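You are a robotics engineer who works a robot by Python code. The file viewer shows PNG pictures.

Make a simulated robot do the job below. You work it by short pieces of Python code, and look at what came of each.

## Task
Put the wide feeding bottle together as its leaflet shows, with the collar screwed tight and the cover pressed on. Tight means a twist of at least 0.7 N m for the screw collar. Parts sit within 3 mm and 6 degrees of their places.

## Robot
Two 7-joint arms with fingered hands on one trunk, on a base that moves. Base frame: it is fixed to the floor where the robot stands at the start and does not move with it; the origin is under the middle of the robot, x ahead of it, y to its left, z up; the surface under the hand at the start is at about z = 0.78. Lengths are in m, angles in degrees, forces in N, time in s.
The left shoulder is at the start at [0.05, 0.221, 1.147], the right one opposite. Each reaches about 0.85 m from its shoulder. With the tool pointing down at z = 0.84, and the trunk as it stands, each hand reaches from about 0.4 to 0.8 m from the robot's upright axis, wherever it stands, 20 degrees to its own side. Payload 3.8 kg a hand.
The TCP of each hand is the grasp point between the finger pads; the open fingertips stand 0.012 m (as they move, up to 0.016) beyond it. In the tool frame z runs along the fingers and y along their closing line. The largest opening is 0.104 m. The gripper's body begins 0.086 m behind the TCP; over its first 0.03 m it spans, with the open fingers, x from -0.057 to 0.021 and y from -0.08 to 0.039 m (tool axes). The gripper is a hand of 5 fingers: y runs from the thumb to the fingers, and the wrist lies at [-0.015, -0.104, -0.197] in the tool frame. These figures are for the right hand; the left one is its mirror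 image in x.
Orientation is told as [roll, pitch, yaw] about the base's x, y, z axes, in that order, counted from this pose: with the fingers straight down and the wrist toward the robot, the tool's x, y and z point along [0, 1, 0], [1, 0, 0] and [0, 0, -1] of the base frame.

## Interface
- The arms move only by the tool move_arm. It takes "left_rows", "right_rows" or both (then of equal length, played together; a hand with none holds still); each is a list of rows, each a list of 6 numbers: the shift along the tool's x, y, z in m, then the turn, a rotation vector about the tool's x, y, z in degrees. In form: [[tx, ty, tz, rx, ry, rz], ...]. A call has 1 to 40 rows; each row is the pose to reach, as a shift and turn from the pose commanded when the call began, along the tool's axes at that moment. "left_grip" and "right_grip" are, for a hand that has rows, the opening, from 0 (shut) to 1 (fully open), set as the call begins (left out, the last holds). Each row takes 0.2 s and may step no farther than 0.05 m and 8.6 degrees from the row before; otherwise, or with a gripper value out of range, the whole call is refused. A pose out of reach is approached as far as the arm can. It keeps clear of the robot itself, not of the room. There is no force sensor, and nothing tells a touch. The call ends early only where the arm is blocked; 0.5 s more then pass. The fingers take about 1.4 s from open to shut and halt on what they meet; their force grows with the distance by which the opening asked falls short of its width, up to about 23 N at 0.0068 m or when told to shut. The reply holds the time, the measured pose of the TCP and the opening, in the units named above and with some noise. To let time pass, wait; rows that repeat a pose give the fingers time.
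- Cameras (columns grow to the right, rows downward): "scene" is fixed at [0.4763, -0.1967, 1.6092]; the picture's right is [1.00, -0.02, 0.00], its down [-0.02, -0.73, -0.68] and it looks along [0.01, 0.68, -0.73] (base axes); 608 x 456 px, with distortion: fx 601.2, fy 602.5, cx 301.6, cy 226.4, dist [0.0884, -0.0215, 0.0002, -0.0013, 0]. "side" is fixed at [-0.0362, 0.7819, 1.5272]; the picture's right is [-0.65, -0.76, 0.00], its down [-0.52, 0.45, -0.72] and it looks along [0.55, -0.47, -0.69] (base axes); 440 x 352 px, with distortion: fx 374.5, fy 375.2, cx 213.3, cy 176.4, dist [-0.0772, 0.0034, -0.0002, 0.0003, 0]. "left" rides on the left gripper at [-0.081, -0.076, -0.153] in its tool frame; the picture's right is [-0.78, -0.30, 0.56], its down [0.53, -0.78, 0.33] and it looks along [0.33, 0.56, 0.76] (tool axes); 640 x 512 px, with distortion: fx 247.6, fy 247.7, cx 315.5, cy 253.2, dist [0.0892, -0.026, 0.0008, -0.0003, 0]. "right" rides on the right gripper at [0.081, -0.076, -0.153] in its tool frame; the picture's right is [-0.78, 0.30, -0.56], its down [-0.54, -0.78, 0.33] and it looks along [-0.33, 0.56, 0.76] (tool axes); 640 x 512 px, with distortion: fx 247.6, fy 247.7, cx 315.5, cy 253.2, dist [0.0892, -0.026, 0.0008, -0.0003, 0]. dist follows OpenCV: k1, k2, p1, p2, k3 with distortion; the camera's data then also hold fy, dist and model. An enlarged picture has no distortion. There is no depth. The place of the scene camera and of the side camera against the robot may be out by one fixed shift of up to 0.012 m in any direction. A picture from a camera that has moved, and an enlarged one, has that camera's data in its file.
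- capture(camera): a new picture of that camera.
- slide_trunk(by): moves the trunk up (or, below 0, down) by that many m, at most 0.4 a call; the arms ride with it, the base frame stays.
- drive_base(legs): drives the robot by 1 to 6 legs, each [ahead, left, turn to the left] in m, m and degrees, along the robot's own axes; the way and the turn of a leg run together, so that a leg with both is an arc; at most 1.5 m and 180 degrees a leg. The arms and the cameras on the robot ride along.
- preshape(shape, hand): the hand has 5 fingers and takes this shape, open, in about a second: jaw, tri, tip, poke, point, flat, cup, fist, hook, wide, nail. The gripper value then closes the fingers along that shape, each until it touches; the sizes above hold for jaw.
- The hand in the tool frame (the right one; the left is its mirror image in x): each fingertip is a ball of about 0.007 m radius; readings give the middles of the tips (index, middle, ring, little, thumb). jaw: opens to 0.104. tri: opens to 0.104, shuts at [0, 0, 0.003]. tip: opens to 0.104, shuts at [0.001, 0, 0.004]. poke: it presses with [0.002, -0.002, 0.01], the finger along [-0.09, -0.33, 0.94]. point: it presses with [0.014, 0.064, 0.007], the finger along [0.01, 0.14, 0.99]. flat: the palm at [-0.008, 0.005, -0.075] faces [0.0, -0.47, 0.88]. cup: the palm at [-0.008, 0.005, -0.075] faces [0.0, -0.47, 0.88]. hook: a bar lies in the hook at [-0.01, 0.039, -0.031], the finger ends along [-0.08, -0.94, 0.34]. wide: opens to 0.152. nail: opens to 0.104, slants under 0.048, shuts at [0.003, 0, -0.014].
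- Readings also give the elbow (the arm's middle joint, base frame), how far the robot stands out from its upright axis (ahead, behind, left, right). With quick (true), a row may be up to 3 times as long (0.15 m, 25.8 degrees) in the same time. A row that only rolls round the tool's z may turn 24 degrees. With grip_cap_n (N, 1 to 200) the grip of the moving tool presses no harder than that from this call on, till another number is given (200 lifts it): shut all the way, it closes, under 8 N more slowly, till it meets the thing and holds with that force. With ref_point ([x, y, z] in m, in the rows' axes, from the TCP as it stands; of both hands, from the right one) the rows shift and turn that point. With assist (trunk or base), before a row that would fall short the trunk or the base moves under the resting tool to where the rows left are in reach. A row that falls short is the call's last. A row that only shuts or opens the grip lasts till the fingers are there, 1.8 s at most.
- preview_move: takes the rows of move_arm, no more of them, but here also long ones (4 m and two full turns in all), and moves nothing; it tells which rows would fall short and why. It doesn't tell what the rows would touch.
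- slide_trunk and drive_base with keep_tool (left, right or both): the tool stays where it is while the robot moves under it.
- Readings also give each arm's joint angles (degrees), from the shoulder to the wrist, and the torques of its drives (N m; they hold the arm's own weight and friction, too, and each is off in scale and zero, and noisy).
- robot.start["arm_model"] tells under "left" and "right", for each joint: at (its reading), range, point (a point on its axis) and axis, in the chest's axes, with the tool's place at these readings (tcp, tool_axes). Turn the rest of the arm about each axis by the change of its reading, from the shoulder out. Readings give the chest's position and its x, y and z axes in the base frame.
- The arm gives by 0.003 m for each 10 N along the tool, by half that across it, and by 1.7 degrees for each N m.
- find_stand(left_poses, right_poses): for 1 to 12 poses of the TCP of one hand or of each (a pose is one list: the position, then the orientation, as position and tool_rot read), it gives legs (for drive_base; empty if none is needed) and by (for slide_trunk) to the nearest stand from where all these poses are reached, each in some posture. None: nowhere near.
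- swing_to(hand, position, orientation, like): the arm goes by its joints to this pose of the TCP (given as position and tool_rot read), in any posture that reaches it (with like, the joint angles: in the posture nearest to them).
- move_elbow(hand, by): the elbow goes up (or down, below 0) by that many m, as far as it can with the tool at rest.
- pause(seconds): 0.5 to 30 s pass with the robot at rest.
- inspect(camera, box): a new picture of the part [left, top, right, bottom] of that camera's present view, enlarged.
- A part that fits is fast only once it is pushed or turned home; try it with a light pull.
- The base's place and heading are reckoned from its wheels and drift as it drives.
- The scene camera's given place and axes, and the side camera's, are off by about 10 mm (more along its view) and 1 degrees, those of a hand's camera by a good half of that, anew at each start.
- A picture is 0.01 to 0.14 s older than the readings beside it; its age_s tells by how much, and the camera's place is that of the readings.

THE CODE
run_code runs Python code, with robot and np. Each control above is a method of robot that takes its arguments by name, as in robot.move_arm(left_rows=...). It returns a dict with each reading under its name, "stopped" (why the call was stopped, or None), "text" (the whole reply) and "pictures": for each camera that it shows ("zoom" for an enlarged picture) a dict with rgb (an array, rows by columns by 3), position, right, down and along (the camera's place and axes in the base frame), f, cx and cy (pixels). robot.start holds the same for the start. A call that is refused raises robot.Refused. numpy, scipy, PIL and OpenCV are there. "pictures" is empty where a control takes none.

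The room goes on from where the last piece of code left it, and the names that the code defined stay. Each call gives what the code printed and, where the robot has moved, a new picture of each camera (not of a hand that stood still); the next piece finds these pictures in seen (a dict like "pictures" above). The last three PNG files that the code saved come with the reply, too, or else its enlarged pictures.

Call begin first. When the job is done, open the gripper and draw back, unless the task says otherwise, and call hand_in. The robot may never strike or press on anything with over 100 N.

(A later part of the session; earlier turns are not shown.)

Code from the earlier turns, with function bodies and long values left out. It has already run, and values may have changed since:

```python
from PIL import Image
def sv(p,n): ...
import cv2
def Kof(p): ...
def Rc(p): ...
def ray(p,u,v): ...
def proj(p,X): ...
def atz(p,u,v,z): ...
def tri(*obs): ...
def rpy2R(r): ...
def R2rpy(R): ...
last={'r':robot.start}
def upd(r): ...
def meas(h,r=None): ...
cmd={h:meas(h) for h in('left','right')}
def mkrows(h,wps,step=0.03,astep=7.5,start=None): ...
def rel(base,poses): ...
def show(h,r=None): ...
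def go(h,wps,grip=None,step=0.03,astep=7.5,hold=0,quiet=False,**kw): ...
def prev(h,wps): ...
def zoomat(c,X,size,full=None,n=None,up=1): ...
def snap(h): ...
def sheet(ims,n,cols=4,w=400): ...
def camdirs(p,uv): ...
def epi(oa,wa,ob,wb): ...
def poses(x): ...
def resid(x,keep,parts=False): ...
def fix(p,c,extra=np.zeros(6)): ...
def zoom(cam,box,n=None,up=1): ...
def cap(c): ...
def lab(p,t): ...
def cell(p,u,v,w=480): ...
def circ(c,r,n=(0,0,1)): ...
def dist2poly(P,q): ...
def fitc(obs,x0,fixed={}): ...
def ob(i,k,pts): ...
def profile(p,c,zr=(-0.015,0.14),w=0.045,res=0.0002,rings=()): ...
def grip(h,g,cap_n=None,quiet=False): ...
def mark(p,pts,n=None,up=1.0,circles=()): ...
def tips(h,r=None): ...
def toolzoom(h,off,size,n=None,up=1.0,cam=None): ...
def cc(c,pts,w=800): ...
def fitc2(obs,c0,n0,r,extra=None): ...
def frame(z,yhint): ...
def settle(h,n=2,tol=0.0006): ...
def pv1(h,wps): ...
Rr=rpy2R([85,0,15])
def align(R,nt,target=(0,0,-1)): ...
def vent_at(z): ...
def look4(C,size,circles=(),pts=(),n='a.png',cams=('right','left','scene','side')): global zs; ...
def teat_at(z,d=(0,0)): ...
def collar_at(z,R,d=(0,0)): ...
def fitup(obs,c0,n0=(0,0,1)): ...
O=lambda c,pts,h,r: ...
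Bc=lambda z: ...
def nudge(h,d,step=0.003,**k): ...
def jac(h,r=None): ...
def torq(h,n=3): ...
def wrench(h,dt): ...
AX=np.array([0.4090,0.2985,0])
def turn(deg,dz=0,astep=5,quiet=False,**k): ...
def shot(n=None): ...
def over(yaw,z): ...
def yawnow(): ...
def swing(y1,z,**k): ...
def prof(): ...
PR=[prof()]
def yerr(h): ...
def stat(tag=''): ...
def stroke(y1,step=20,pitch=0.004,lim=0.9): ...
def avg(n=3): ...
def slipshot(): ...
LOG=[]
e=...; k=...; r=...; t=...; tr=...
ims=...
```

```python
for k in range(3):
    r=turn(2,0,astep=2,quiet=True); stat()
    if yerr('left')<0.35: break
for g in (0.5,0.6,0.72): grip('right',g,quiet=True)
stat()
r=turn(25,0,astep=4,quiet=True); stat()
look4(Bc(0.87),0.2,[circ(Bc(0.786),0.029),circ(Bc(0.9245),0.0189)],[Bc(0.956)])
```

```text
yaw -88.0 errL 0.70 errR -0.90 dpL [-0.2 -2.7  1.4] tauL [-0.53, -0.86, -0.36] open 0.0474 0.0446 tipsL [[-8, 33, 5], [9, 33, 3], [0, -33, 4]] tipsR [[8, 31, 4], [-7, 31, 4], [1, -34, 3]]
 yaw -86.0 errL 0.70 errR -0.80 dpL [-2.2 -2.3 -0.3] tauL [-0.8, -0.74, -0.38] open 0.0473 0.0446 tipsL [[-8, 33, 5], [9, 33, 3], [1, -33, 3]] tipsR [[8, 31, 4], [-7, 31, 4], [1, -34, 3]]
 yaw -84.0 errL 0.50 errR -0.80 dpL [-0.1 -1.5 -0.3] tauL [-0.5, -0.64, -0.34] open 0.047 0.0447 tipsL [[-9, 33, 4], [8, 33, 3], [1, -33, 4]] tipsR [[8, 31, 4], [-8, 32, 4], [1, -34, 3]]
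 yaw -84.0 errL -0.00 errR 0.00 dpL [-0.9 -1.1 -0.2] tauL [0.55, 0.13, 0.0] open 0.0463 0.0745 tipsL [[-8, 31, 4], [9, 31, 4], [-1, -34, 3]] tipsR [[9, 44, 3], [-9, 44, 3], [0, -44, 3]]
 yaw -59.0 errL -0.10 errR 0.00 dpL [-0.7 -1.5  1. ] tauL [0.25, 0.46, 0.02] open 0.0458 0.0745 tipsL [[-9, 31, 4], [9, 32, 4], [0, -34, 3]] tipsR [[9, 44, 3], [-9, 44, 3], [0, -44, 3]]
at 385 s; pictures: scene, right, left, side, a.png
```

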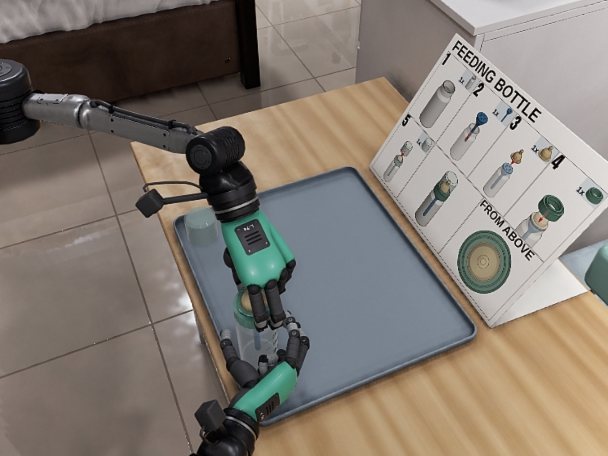

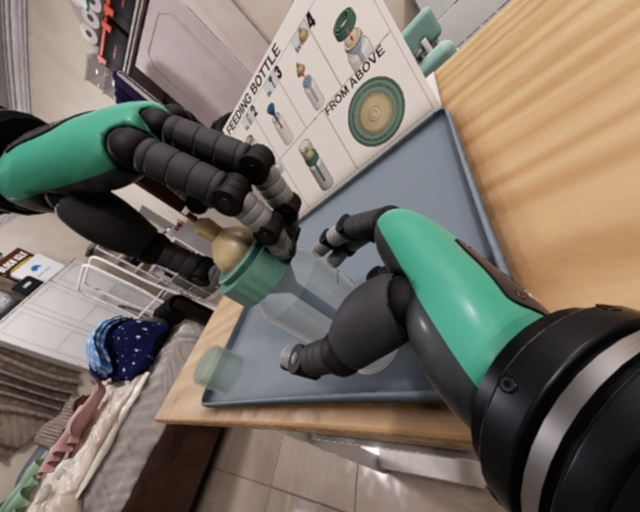

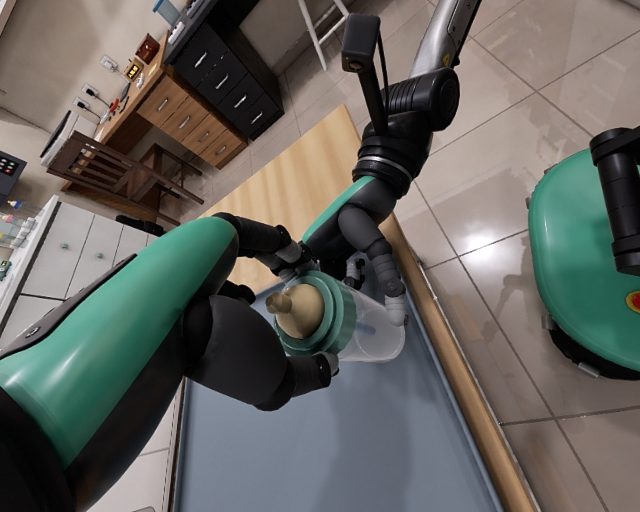

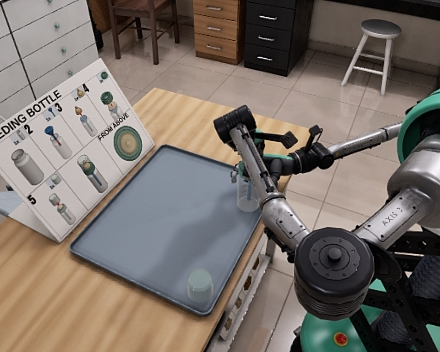

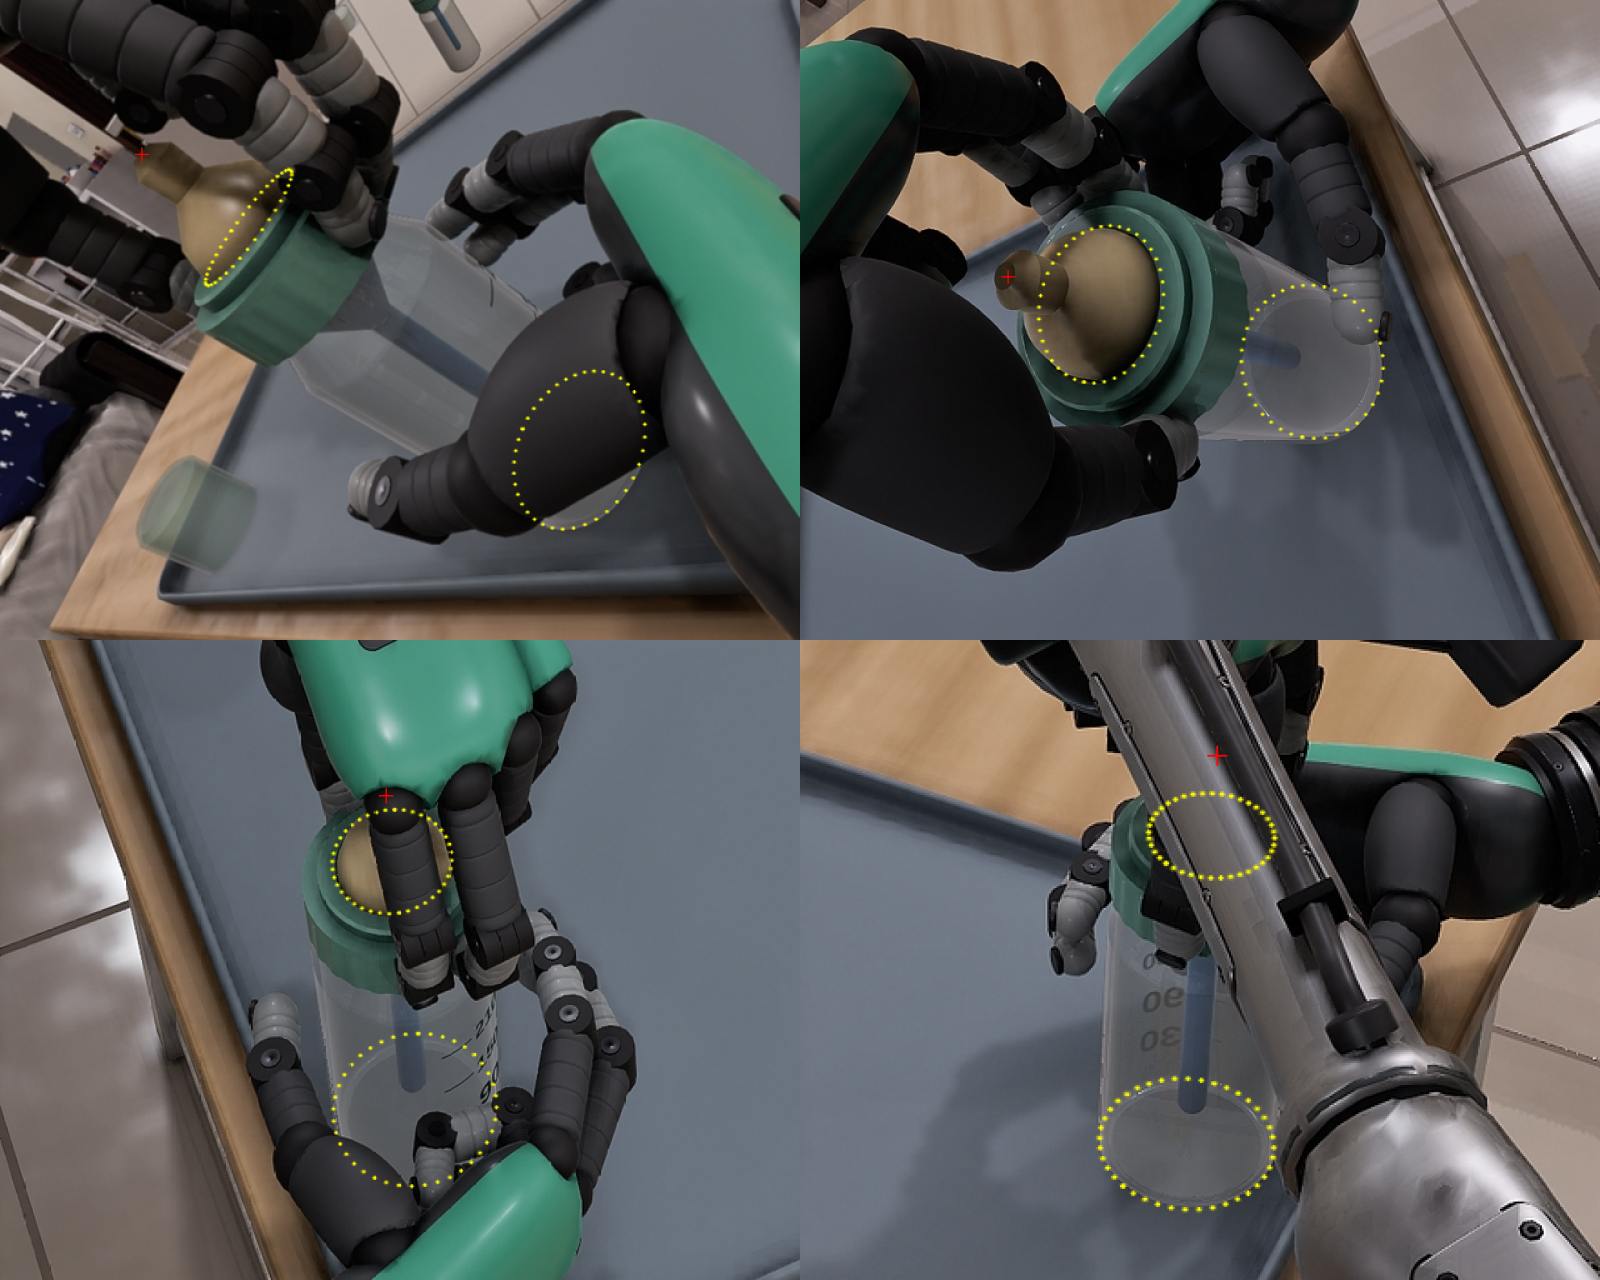

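```python
for g in (0.5,0.6,0.74): grip('left',g,quiet=True)
r=swing(10,0.9152)
def unwrap(cam='scene'):
    p=zoomat(cam,Bc(0.88),0.11)
    a,zz=np.meshgrid(np.radians(np.arange(-150,-10,0.1)),np.arange(0.922,0.845,-0.0002))
    X=np.stack([AX[0]+0.030*np.cos(a),AX[1]-0.0005+0.030*np.sin(a),zz],-1)
    uv=proj(p,X.reshape(-1,3)).reshape(*a.shape,2).astype(np.float32)
    im=cv2.remap(p['rgb'],uv[...,0],uv[...,1],cv2.INTER_CUBIC)
    im=np.clip((im.astype(float)-50)*2,0,255).astype(np.uint8)
    for k in range(0,1400,100): cv2.line(im,(k,125),(k,160),(255,255,0),1)
    return im
r=nudge('right',Rr[:,2]*0.002+[0,0.001,0],quiet=True)
U=[unwrap()]
grip('right',0.62,quiet=True); grip('right',0,cap_n=200,quiet=True)
r=nudge('left',[0,0.0008,0],quiet=True)
grip('left',0.62,quiet=True); grip('left',0,cap_n=200,quiet=True); stat()
e0,t0,tr0=avg(); print(e0,t0)
r=nudge('left',[0,0,-0.004],quiet=True); e,t,tr=avg(); print(e,wrench('left',t-t0).round(2))
U.append(unwrap())
for k in range(6):
    r=turn(-3,0,astep=1.5,quiet=True); e,t,tr=avg(2); stat(); print('   ',e.round(2),wrench('left',t-t0).round(2))
    if k in (2,5): U.append(unwrap())
    if r['stopped'] or e[0]>1.9: break
Image.fromarray(np.vstack(U)).save('a.png')
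```

```text
left pos [0.4106 0.2988 0.915 ] rpy [-0.3, -0.2, 10.3] open 0.0754 err mm [ 0.1  0.  -0.2] deg [-0.3 -0.2  0.3] q [-14.2, 76.8, 16.2, 140.2, 46.4, -74.4, 58.5] stopped None
 yaw 10.0 errL 0.20 errR -0.20 dpL [-0.1 -0.6 -0.5] tauL [-0.34, 0.28, -0.04] open 0.0493 0.0479 tipsL [[-9, 34, 4], [9, 34, 4], [0, -34, 3]] tipsR [[7, 33, 4], [-9, 32, 3], [0, -33, 3]]
[ 0.1997 -0.2   ] [ 5.5267  7.3967  6.56    1.7833 -0.4367  0.35   -0.06  ]
[ 0.1995 -0.1002] [ 0.69  0.53 -6.89  0.05 -0.02  0.01]
 yaw 7.0 errL 0.50 errR -0.40 dpL [0.9 0.8 4.1] tauL [-0.1, -0.04, -0.31] open 0.0484 0.0473 tipsL [[-9, 34, 4], [9, 34, 4], [-2, -32, 3]] tipsR [[9, 33, 4], [-9, 32, 3], [0, -33, 3]]
    [ 0.5 -0.4] [-1.14  1.5  -6.19 -0.22 -0.3  -0.32]
 yaw 4.0 errL 0.80 errR -0.80 dpL [-0.8 -0.2  2.9] tauL [-0.08, -0.05, -0.45] open 0.0484 0.0472 tipsL [[-9, 34, 4], [10, 32, 4], [-1, -33, 3]] tipsR [[9, 33, 3], [-9, 32, 3], [0, -33, 3]]
    [ 0.8 -0.8] [-1.16  0.94 -6.85 -0.06 -0.3  -0.4 ]
 yaw 1.0 errL 1.20 errR -1.00 dpL [-0.8 -0.4  2.9] tauL [-0.02, 0.02, -0.65] open 0.0483 0.0466 tipsL [[-9, 35, 5], [10, 32, 5], [-1, -33, 4]] tipsR [[9, 33, 3], [-9, 32, 3], [1, -34, 3]]
    [ 1.2 -1. ] [-1.15  1.21 -6.71 -0.12 -0.25 -0.66]
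 yaw -2.0 errL 1.20 errR -1.20 dpL [-0.6 -1.5  2.6] tauL [-0.08, -0.09, -0.7] open 0.0478 0.0464 tipsL [[-10, 33, 4], [10, 33, 4], [0, -32, 3]] tipsR [[9, 33, 3], [-9, 32, 3], [1, -34, 3]]
    [ 1.2 -1.2] [-3.64  3.05 -6.89 -0.45 -0.7  -0.86]
 yaw -5.0 errL 1.20 errR -0.80 dpL [-1.  -1.6  3.1] tauL [-0.49, -0.52, -0.74] open 0.0478 0.0442 tipsL [[-10, 33, 4], [10, 33, 4], [1, -32, 3]] tipsR [[9, 31, 4], [-10, 32, 6], [1, -34, 3]]
    [ 1.2  -0.85] [-3.67  5.98 -6.05 -0.57 -0.59 -0.86]
 yaw -8.0 errL 1.10 errR -0.90 dpL [-1.1 -1.8  3.1] tauL [-0.43, -0.94, -0.79] open 0.0478 0.0432 tipsL [[-8, 34, 3], [8, 34, 4], [0, -33, 3]] tipsR [[9, 31, 4], [-9, 31, 4], [1, -34, 3]]
    [ 1.1  -0.95] [-4.04  5.69 -6.23 -0.38 -0.24 -0.84]
at 410 s; pictures: scene, right, left, side, a.png
```

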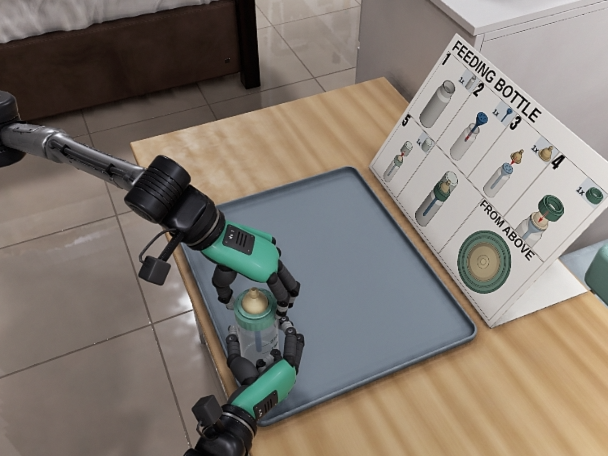

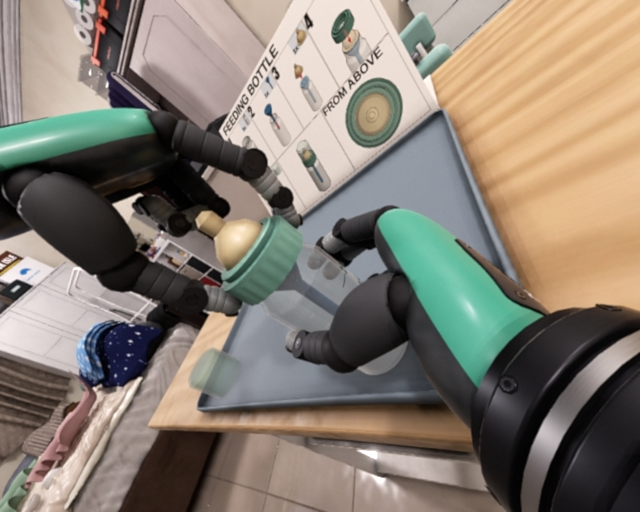

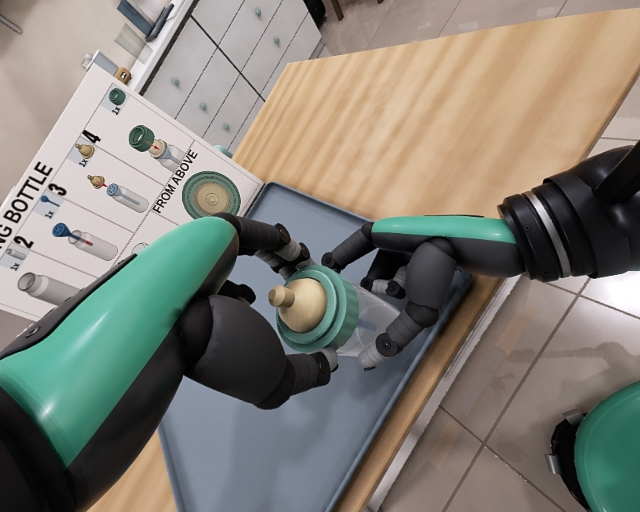

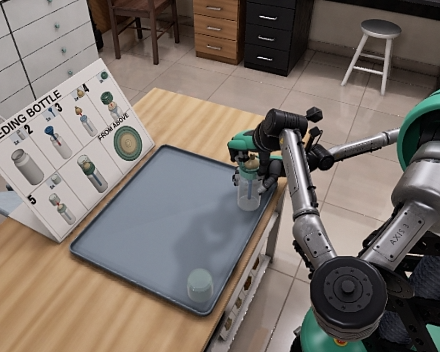

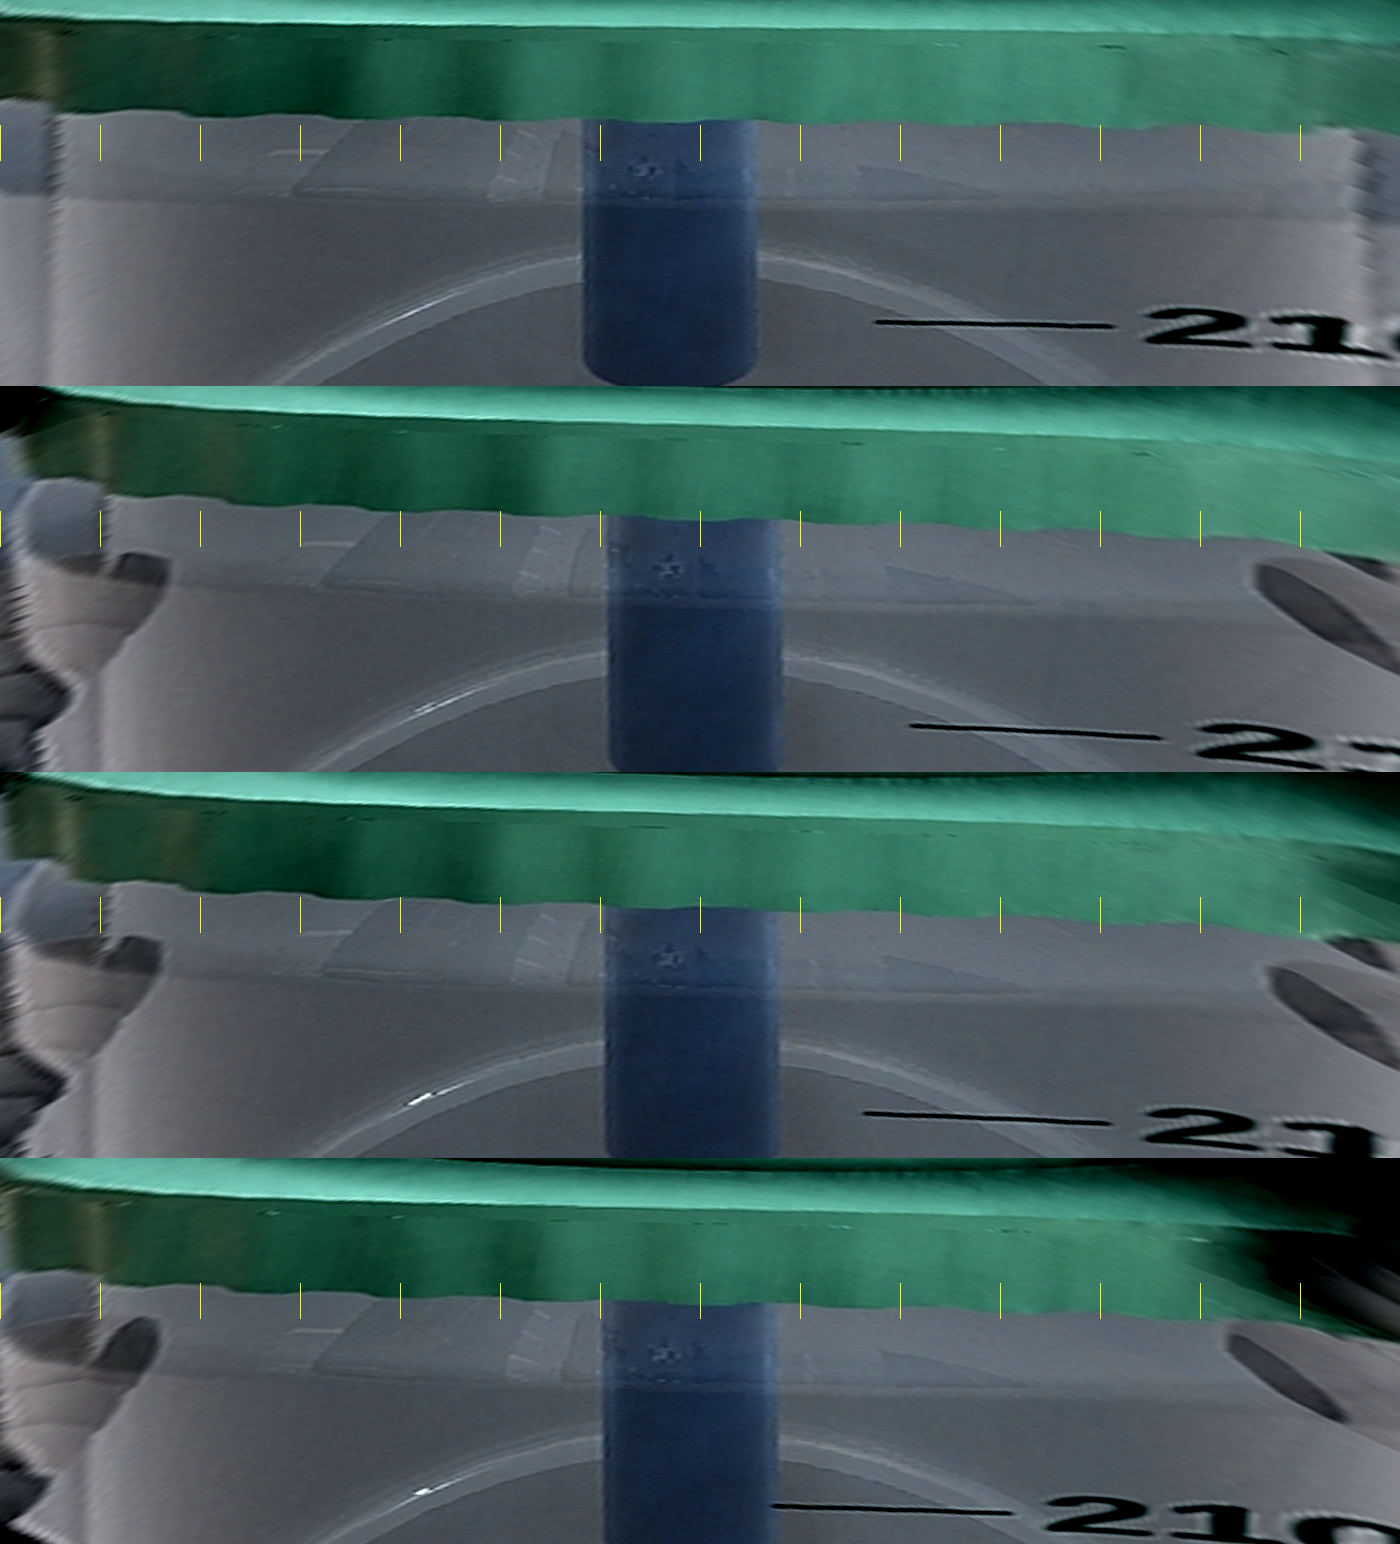

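```python
r=turn(4,0.002,astep=2,quiet=True)
for g in (0.5,0.6,0.72): grip('right',g,quiet=True)
r=turn(16,0.001,astep=4,quiet=True); stat()
for g in (0.5,0.6,0.74): grip('left',g,quiet=True)
r=swing(5,0.9150,quiet=True)
r=nudge('right',-Rr[:,2]*0.004-[0,0.001,0]-Rr[:,1]*0.0015)
U=[unwrap()]
look4(Bc(0.87),0.2,[circ(Bc(0.786),0.029),circ(Bc(0.9245),0.0189)],[Bc(0.956)],n='b.png')
```

```text
yaw 12.0 errL 0.10 errR 0.10 dpL [-1.7 -0.9  0.2] tauL [-0.61, 0.33, 0.04] open 0.0469 0.0735 tipsL [[-8, 33, 4], [8, 33, 4], [-1, -34, 3]] tipsR [[9, 44, 4], [-7, 44, 5], [0, -46, 3]]
right pos [0.4107 0.2943 0.857 ] rpy [84.8, 0.2, 15.0] open 0.0735 err mm [-0.2 -1.  -1.3] deg [-0.2  0.1  0. ] q [43.0, 5.2, -75.4, 78.0, -136.1, -1.4, -101.4] stopped None
at 420 s; pictures: scene, right, left, side, b.png
```

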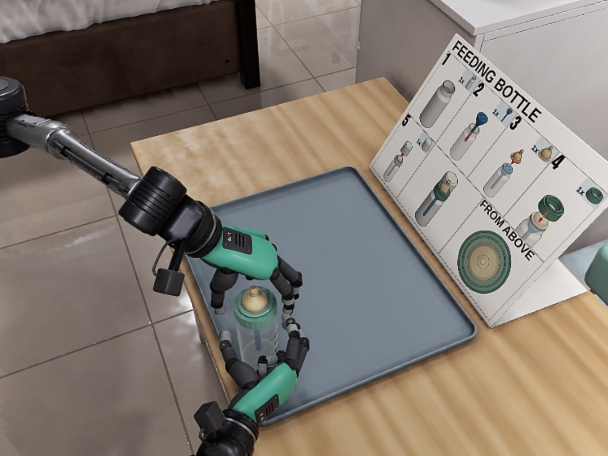

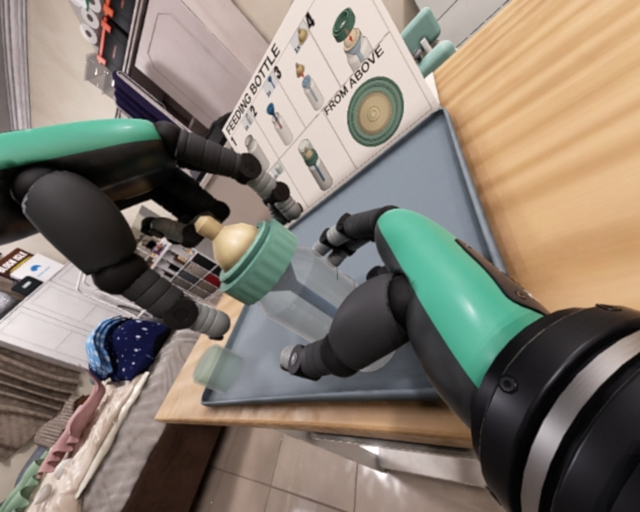

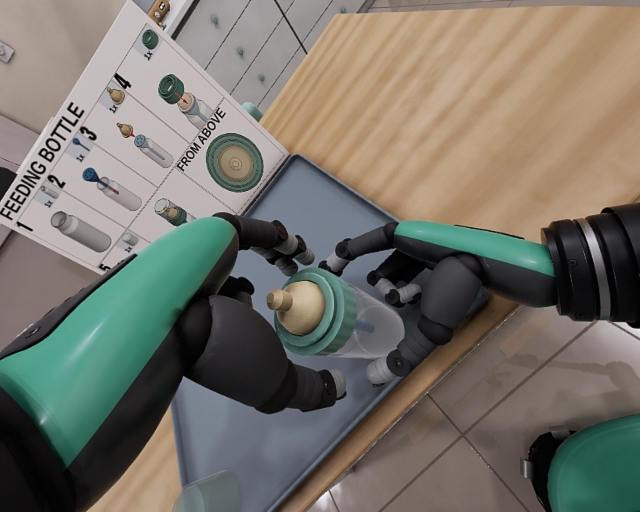

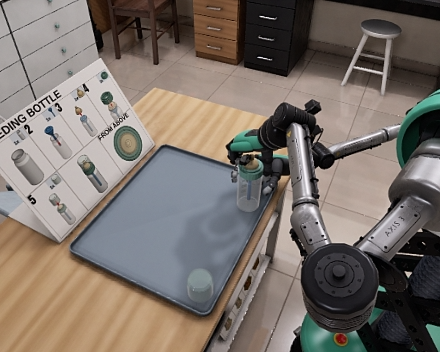

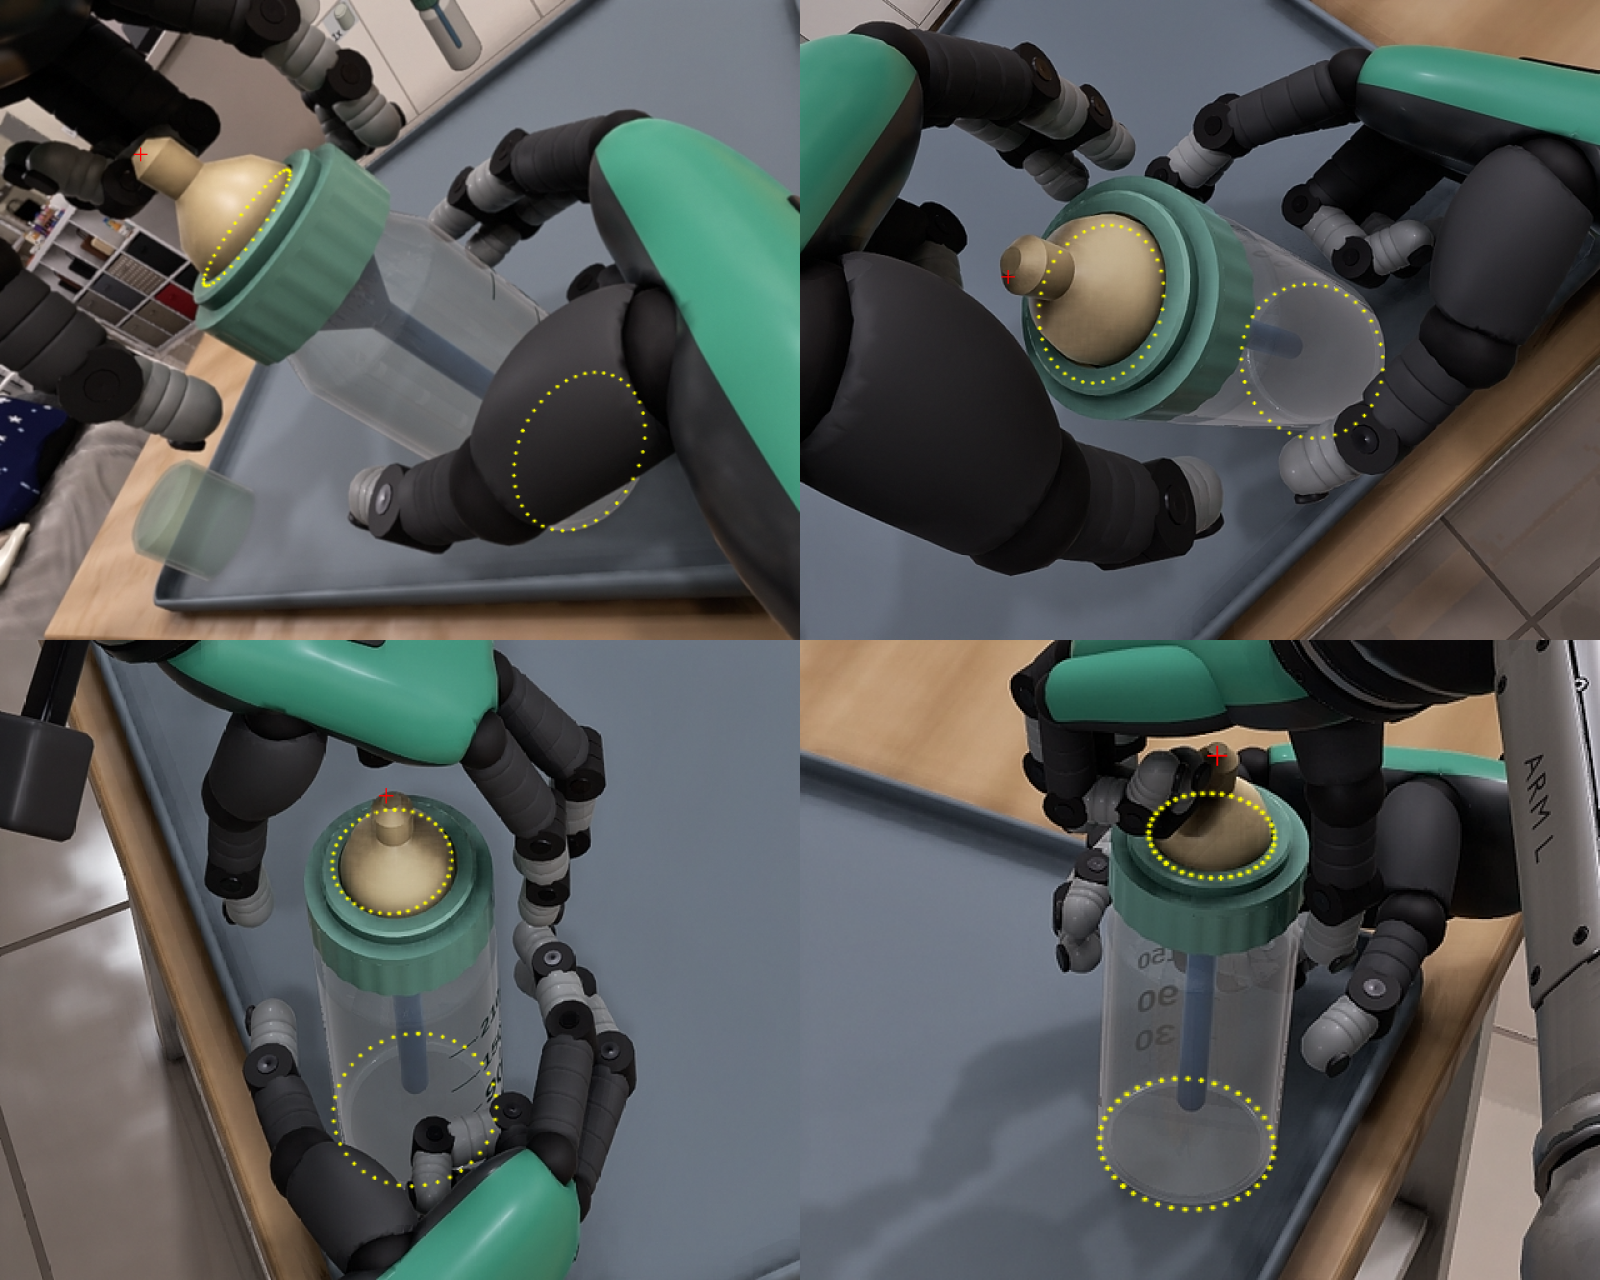

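```python
AX=np.array([0.4103,0.2975,0])
r=nudge('right',-Rr[:,2]*0.001+Rr[:,1]*0.0008,quiet=True)
r=swing(5,0.9145,quiet=True)
U=[unwrap()]
grip('right',0.62,quiet=True); grip('right',0,cap_n=200,quiet=True)
grip('left',0.62,quiet=True); grip('left',0,cap_n=200,quiet=True); stat()
e0,t0,tr0=avg(); print(e0,t0)
r=nudge('left',[0,0,-0.006],quiet=True); e,t,tr=avg(); print(e,wrench('left',t-t0).round(2))
U.append(unwrap()); best=0
for k in range(14):
    r=turn(-3 if k<2 else -2,0,astep=1,quiet=True); e,t,tr=avg(2); w=wrench('left',t-t0); print('%.0f'%yawnow(),e.round(2),w.round(2),last['r']['left_opening'],last['r']['right_opening'])
    if k%4==3: U.append(unwrap())
    best=max(best,-e[1])
    if r['stopped'] or e[0]-e0[0]>1.85 or -e[1]<best-0.25: break
U.append(unwrap())
Image.fromarray(np.vstack(U)).save('a.png')
```

```text
yaw 5.0 errL 0.00 errR 0.00 dpL [-0.3  0.9 -0.3] tauL [-0.73, 0.42, -0.07] open 0.05 0.0483 tipsL [[-9, 32, 4], [10, 31, 4], [0, -35, 2]] tipsR [[8, 32, 4], [-8, 34, 4], [0, -37, 4]]
[-0.033   0.0336] [ 6.      7.39    7.3067  1.3633 -0.7567  0.4767  0.02  ]
[-0.1002  0.0003] [  2.07  -2.08 -11.44   0.12  -0.09   0.05]
2 [ 0.2 -0.3] [ 2.26 -3.21 -9.26  0.4   0.39  0.  ] 0.0468 0.0482
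-1 [ 0.6 -0.6] [ 0.6  -2.37 -9.02  0.22  0.13 -0.31] 0.0469 0.048
-3 [ 1.1 -0.8] [ 1.11 -2.9  -8.69  0.42  0.4  -0.37] 0.0469 0.0472
-5 [ 1.4 -0.9] [-1.9   1.19 -8.61 -0.4  -0.58 -0.84] 0.0471 0.0471
-7 [ 1.2 -0.9] [-0.53 -0.08 -8.71 -0.14 -0.22 -0.78] 0.0471 0.047
-9 [ 1.5 -1. ] [-2.86  1.46 -8.77 -0.5  -0.43 -1.01] 0.0471 0.0464
-11 [ 1.45 -1.2 ] [-0.14 -0.44 -9.05 -0.4  -0.26 -1.01] 0.0471 0.0464
-13 [ 1.5 -1.2] [-0.86 -0.47 -8.1  -0.19  0.01 -1.03] 0.0471 0.0457
-15 [ 1.55 -1.35] [-2.1  -0.   -8.02 -0.31 -0.12 -1.07] 0.0471 0.0459
-17 [ 1.7 -1.5] [-2.03  1.1  -7.88 -0.51 -0.09 -1.3 ] 0.0471 0.0458
-19 [ 1.8 -1.5] [-2.4   1.96 -7.63 -0.67 -0.31 -1.36] 0.0472 0.0457
-21 [ 1.9 -1.6] [-2.69  1.57 -7.39 -0.6  -0.15 -1.39] 0.0472 0.0457
at 450 s; pictures: scene, right, left, side
```

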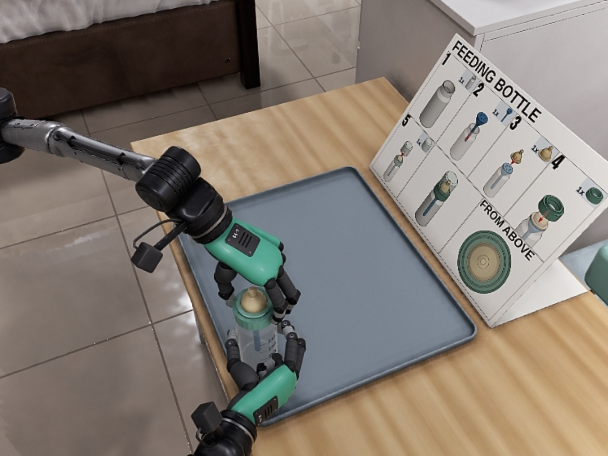

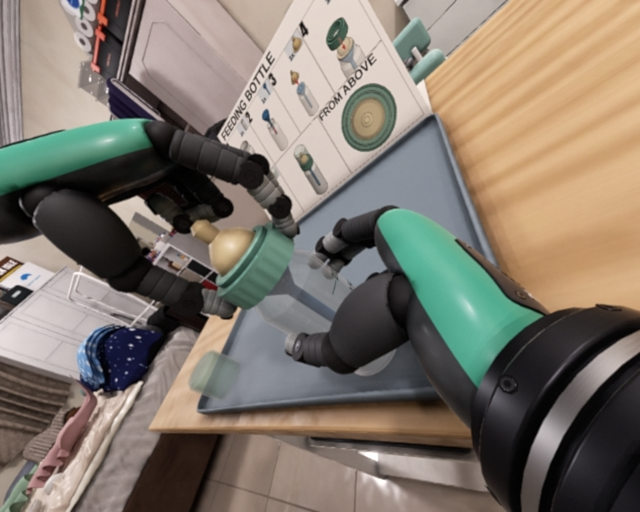

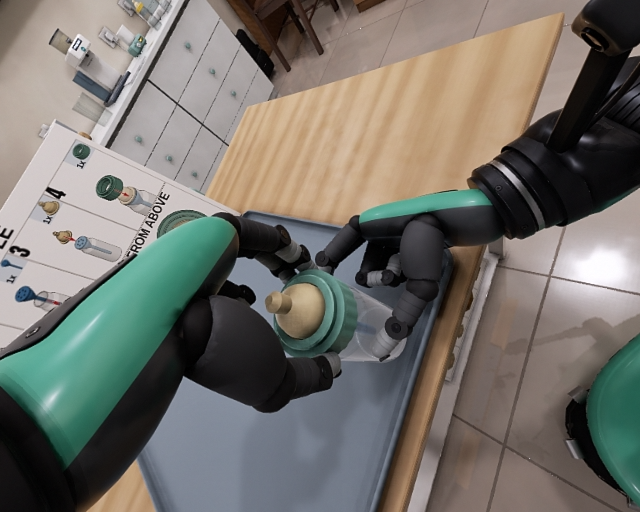

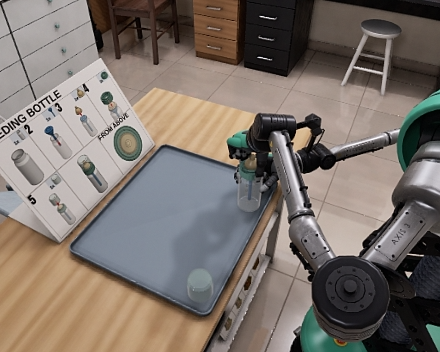

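```python
r=upd(robot.pause(seconds=0.5)); stat(); show('left'); show('right')
Image.fromarray(np.vstack(U)).save('ribs.png')
```

```text
yaw -21.0 errL 1.90 errR -1.60 dpL [-0.  -1.2  4.1] tauL [-0.04, -0.17, -0.91] open 0.0466 0.0457 tipsL [[-9, 31, 4], [9, 30, 4], [-1, -35, 3]] tipsR [[9, 31, 4], [-8, 31, 4], [0, -36, 3]]
left pos [0.4117 0.2958 0.9126] rpy [0.1, -0.2, -19.1] open 0.0466 err mm [-0.  -1.2  4.1] deg [ 0.  -0.2  1.9] q [-21.8, 70.8, 27.1, 134.0, 65.3, -62.8, 16.2] stopped None
right pos [0.413  0.2923 0.8566] rpy [84.8, 0.1, 13.4] open 0.0457 err mm [ 1.  -2.2 -1.7] deg [-0.2  0.  -1.6] q [39.9, 4.4, -72.0, 78.2, -137.6, 0.1, -103.4] stopped None
at 451 s; pictures: scene, side
```

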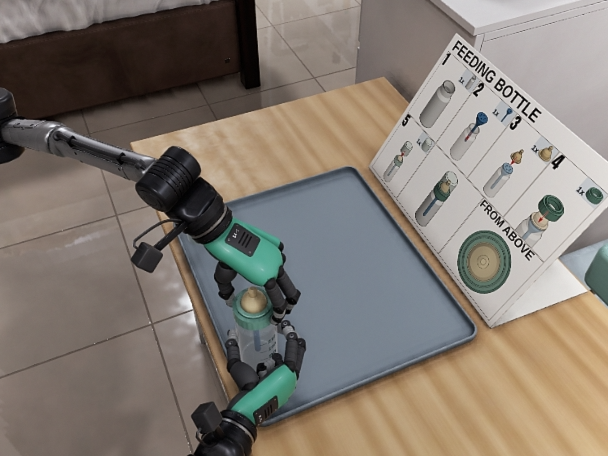

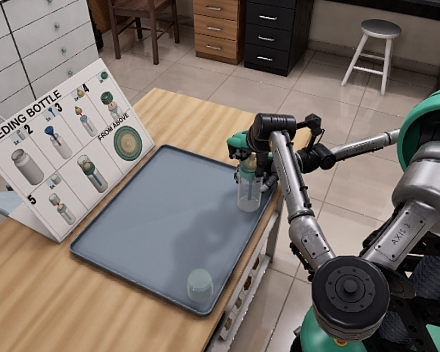

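View /workdir/runs/start0/ribs.png

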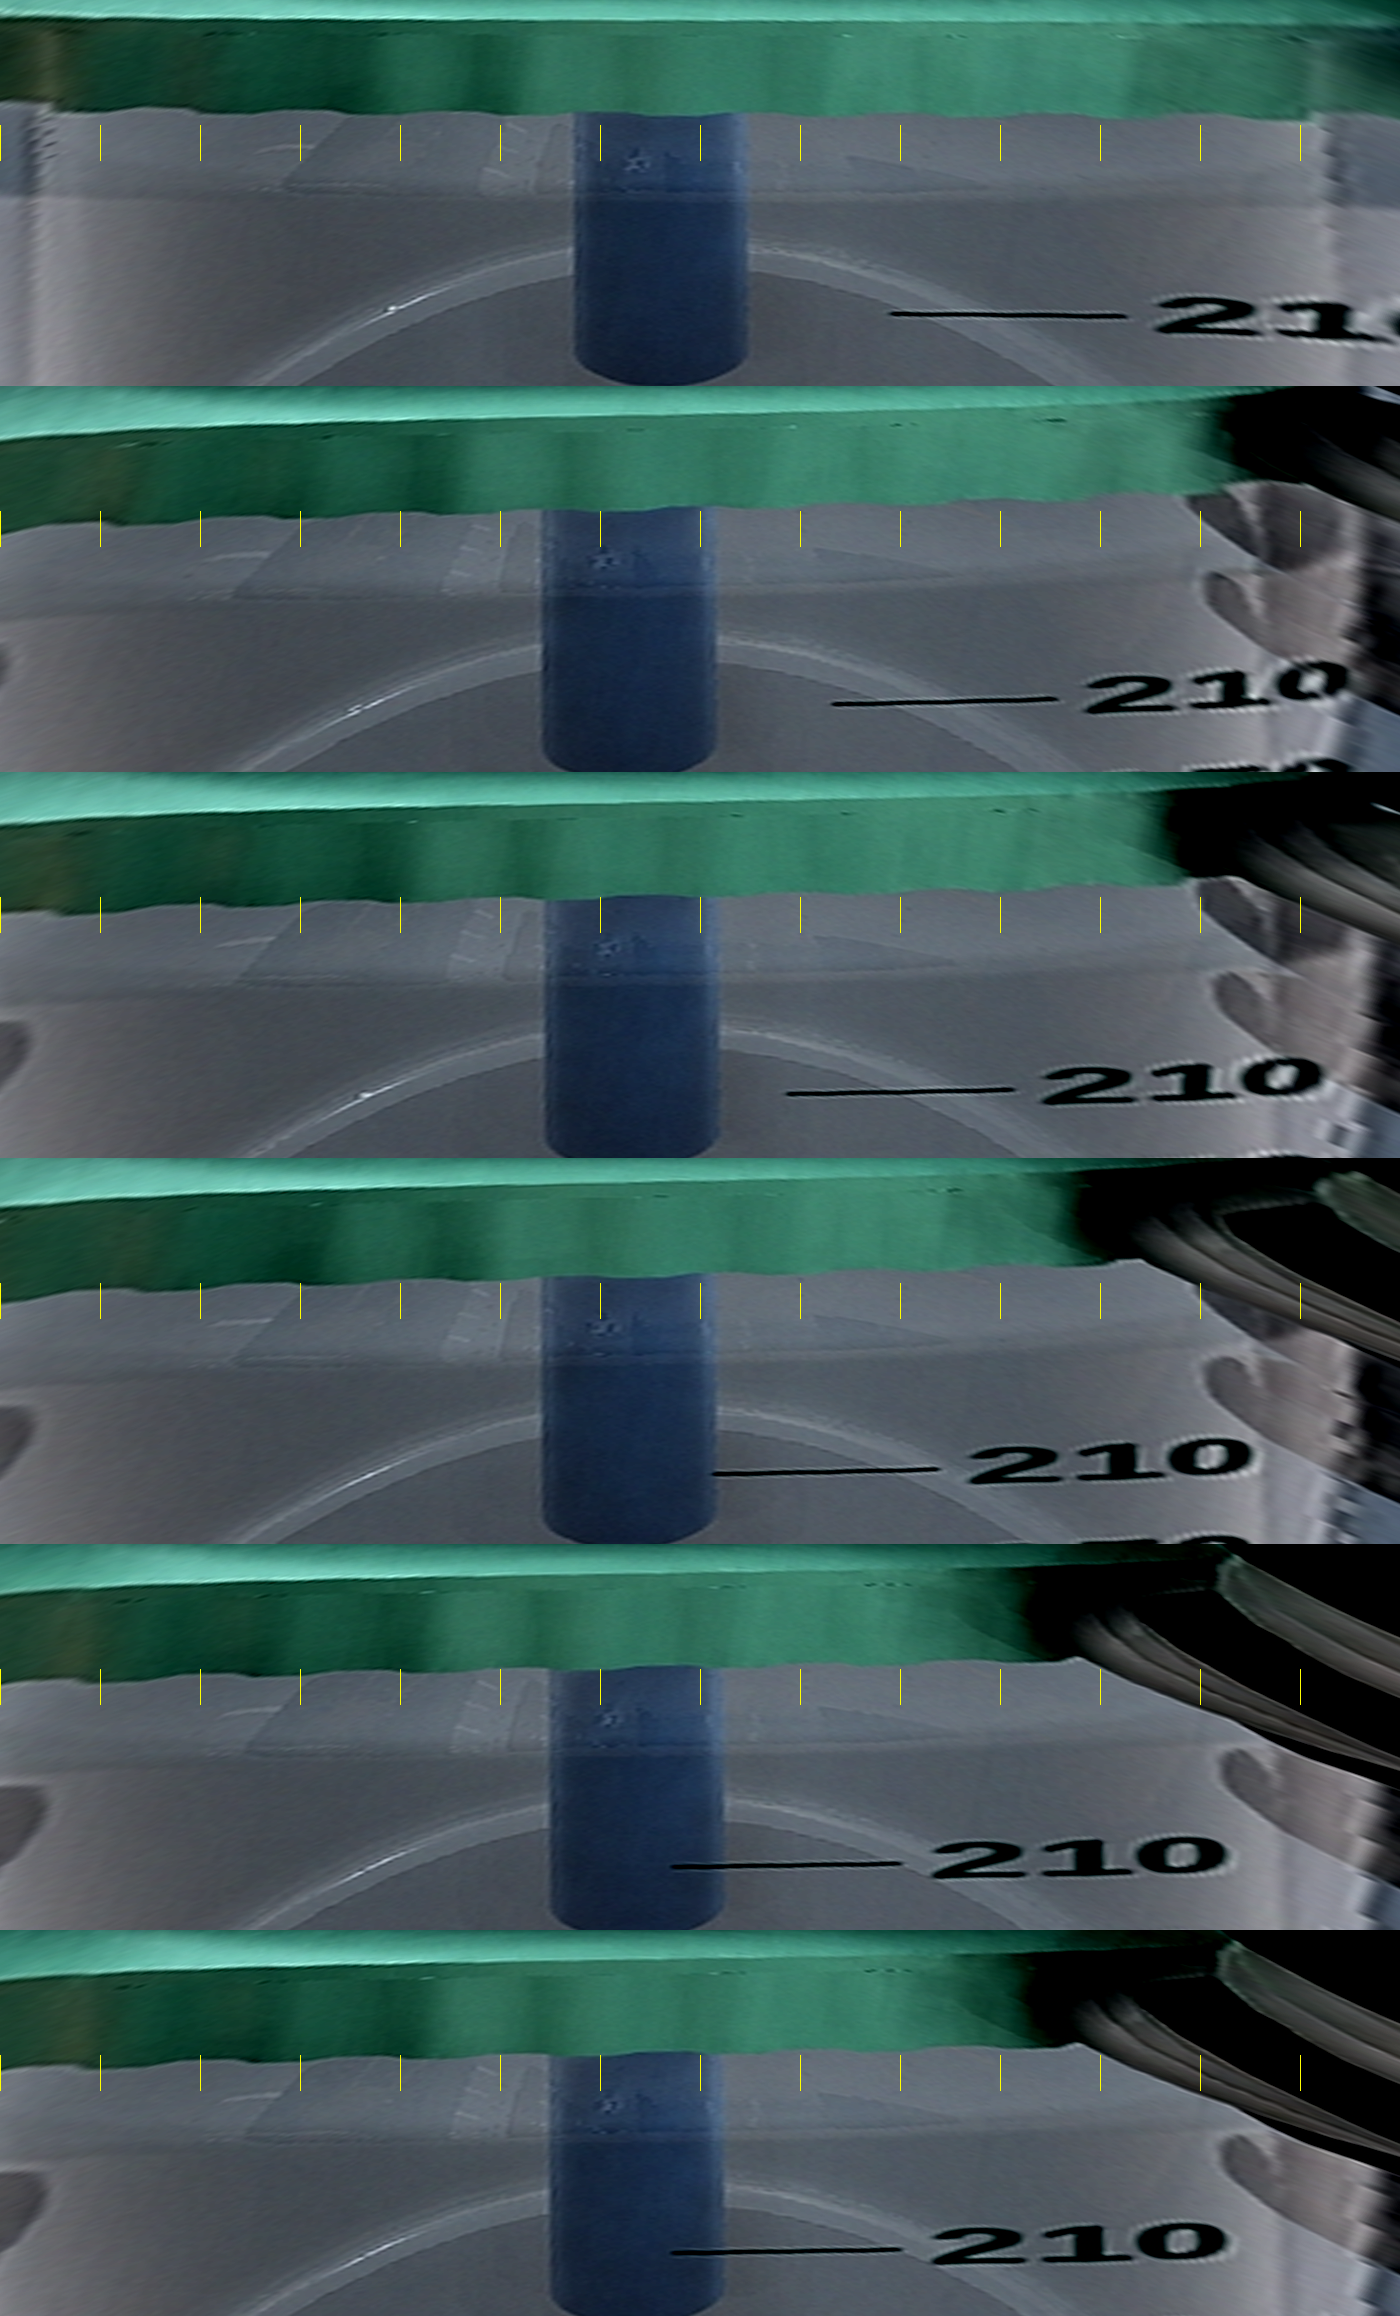

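```python
r=turn(5,0.003,astep=1.5,quiet=True); stat()
for g in (0.5,0.6,0.72): grip('right',g,quiet=True)
r=turn(10,0.001,astep=3,quiet=True); stat()
for g in (0.5,0.6,0.74): grip('left',g,quiet=True)
p,R=cmd['left']; r=go('left',(p+[0,0,0.085],R),step=0.015)
look4(Bc(0.92),0.10,n='k1.png')
Image.fromarray(np.vstack([U[0],unwrap()])).save('k2.png')
```

```text
yaw -16.0 errL 1.20 errR -1.30 dpL [ 1.3 -1.5  1.3] tauL [-0.31, 0.22, -0.69] open 0.0467 0.0457 tipsL [[-9, 31, 4], [8, 31, 4], [3, -35, 3]] tipsR [[10, 32, 5], [-8, 31, 4], [0, -36, 3]]
 yaw -6.0 errL -0.10 errR 0.00 dpL [-0.1 -1.5  1.4] tauL [-0.42, 0.24, 0.05] open 0.0455 0.0759 tipsL [[-10, 30, 4], [8, 30, 2], [0, -36, 3]] tipsR [[9, 44, 4], [-8, 44, 4], [0, -45, 3]]
left pos [0.4116 0.2976 0.9967] rpy [-0.1, -0.2, -6.1] open 0.0771 err mm [-0.2  0.3 -0.8] deg [-0.1 -0.2 -0.1] q [-11.3, 76.6, 32.0, 137.5, 69.3, -76.9, 34.7] stopped None
at 461 s; pictures: scene, right, left, side, k1.png, k2.png
```

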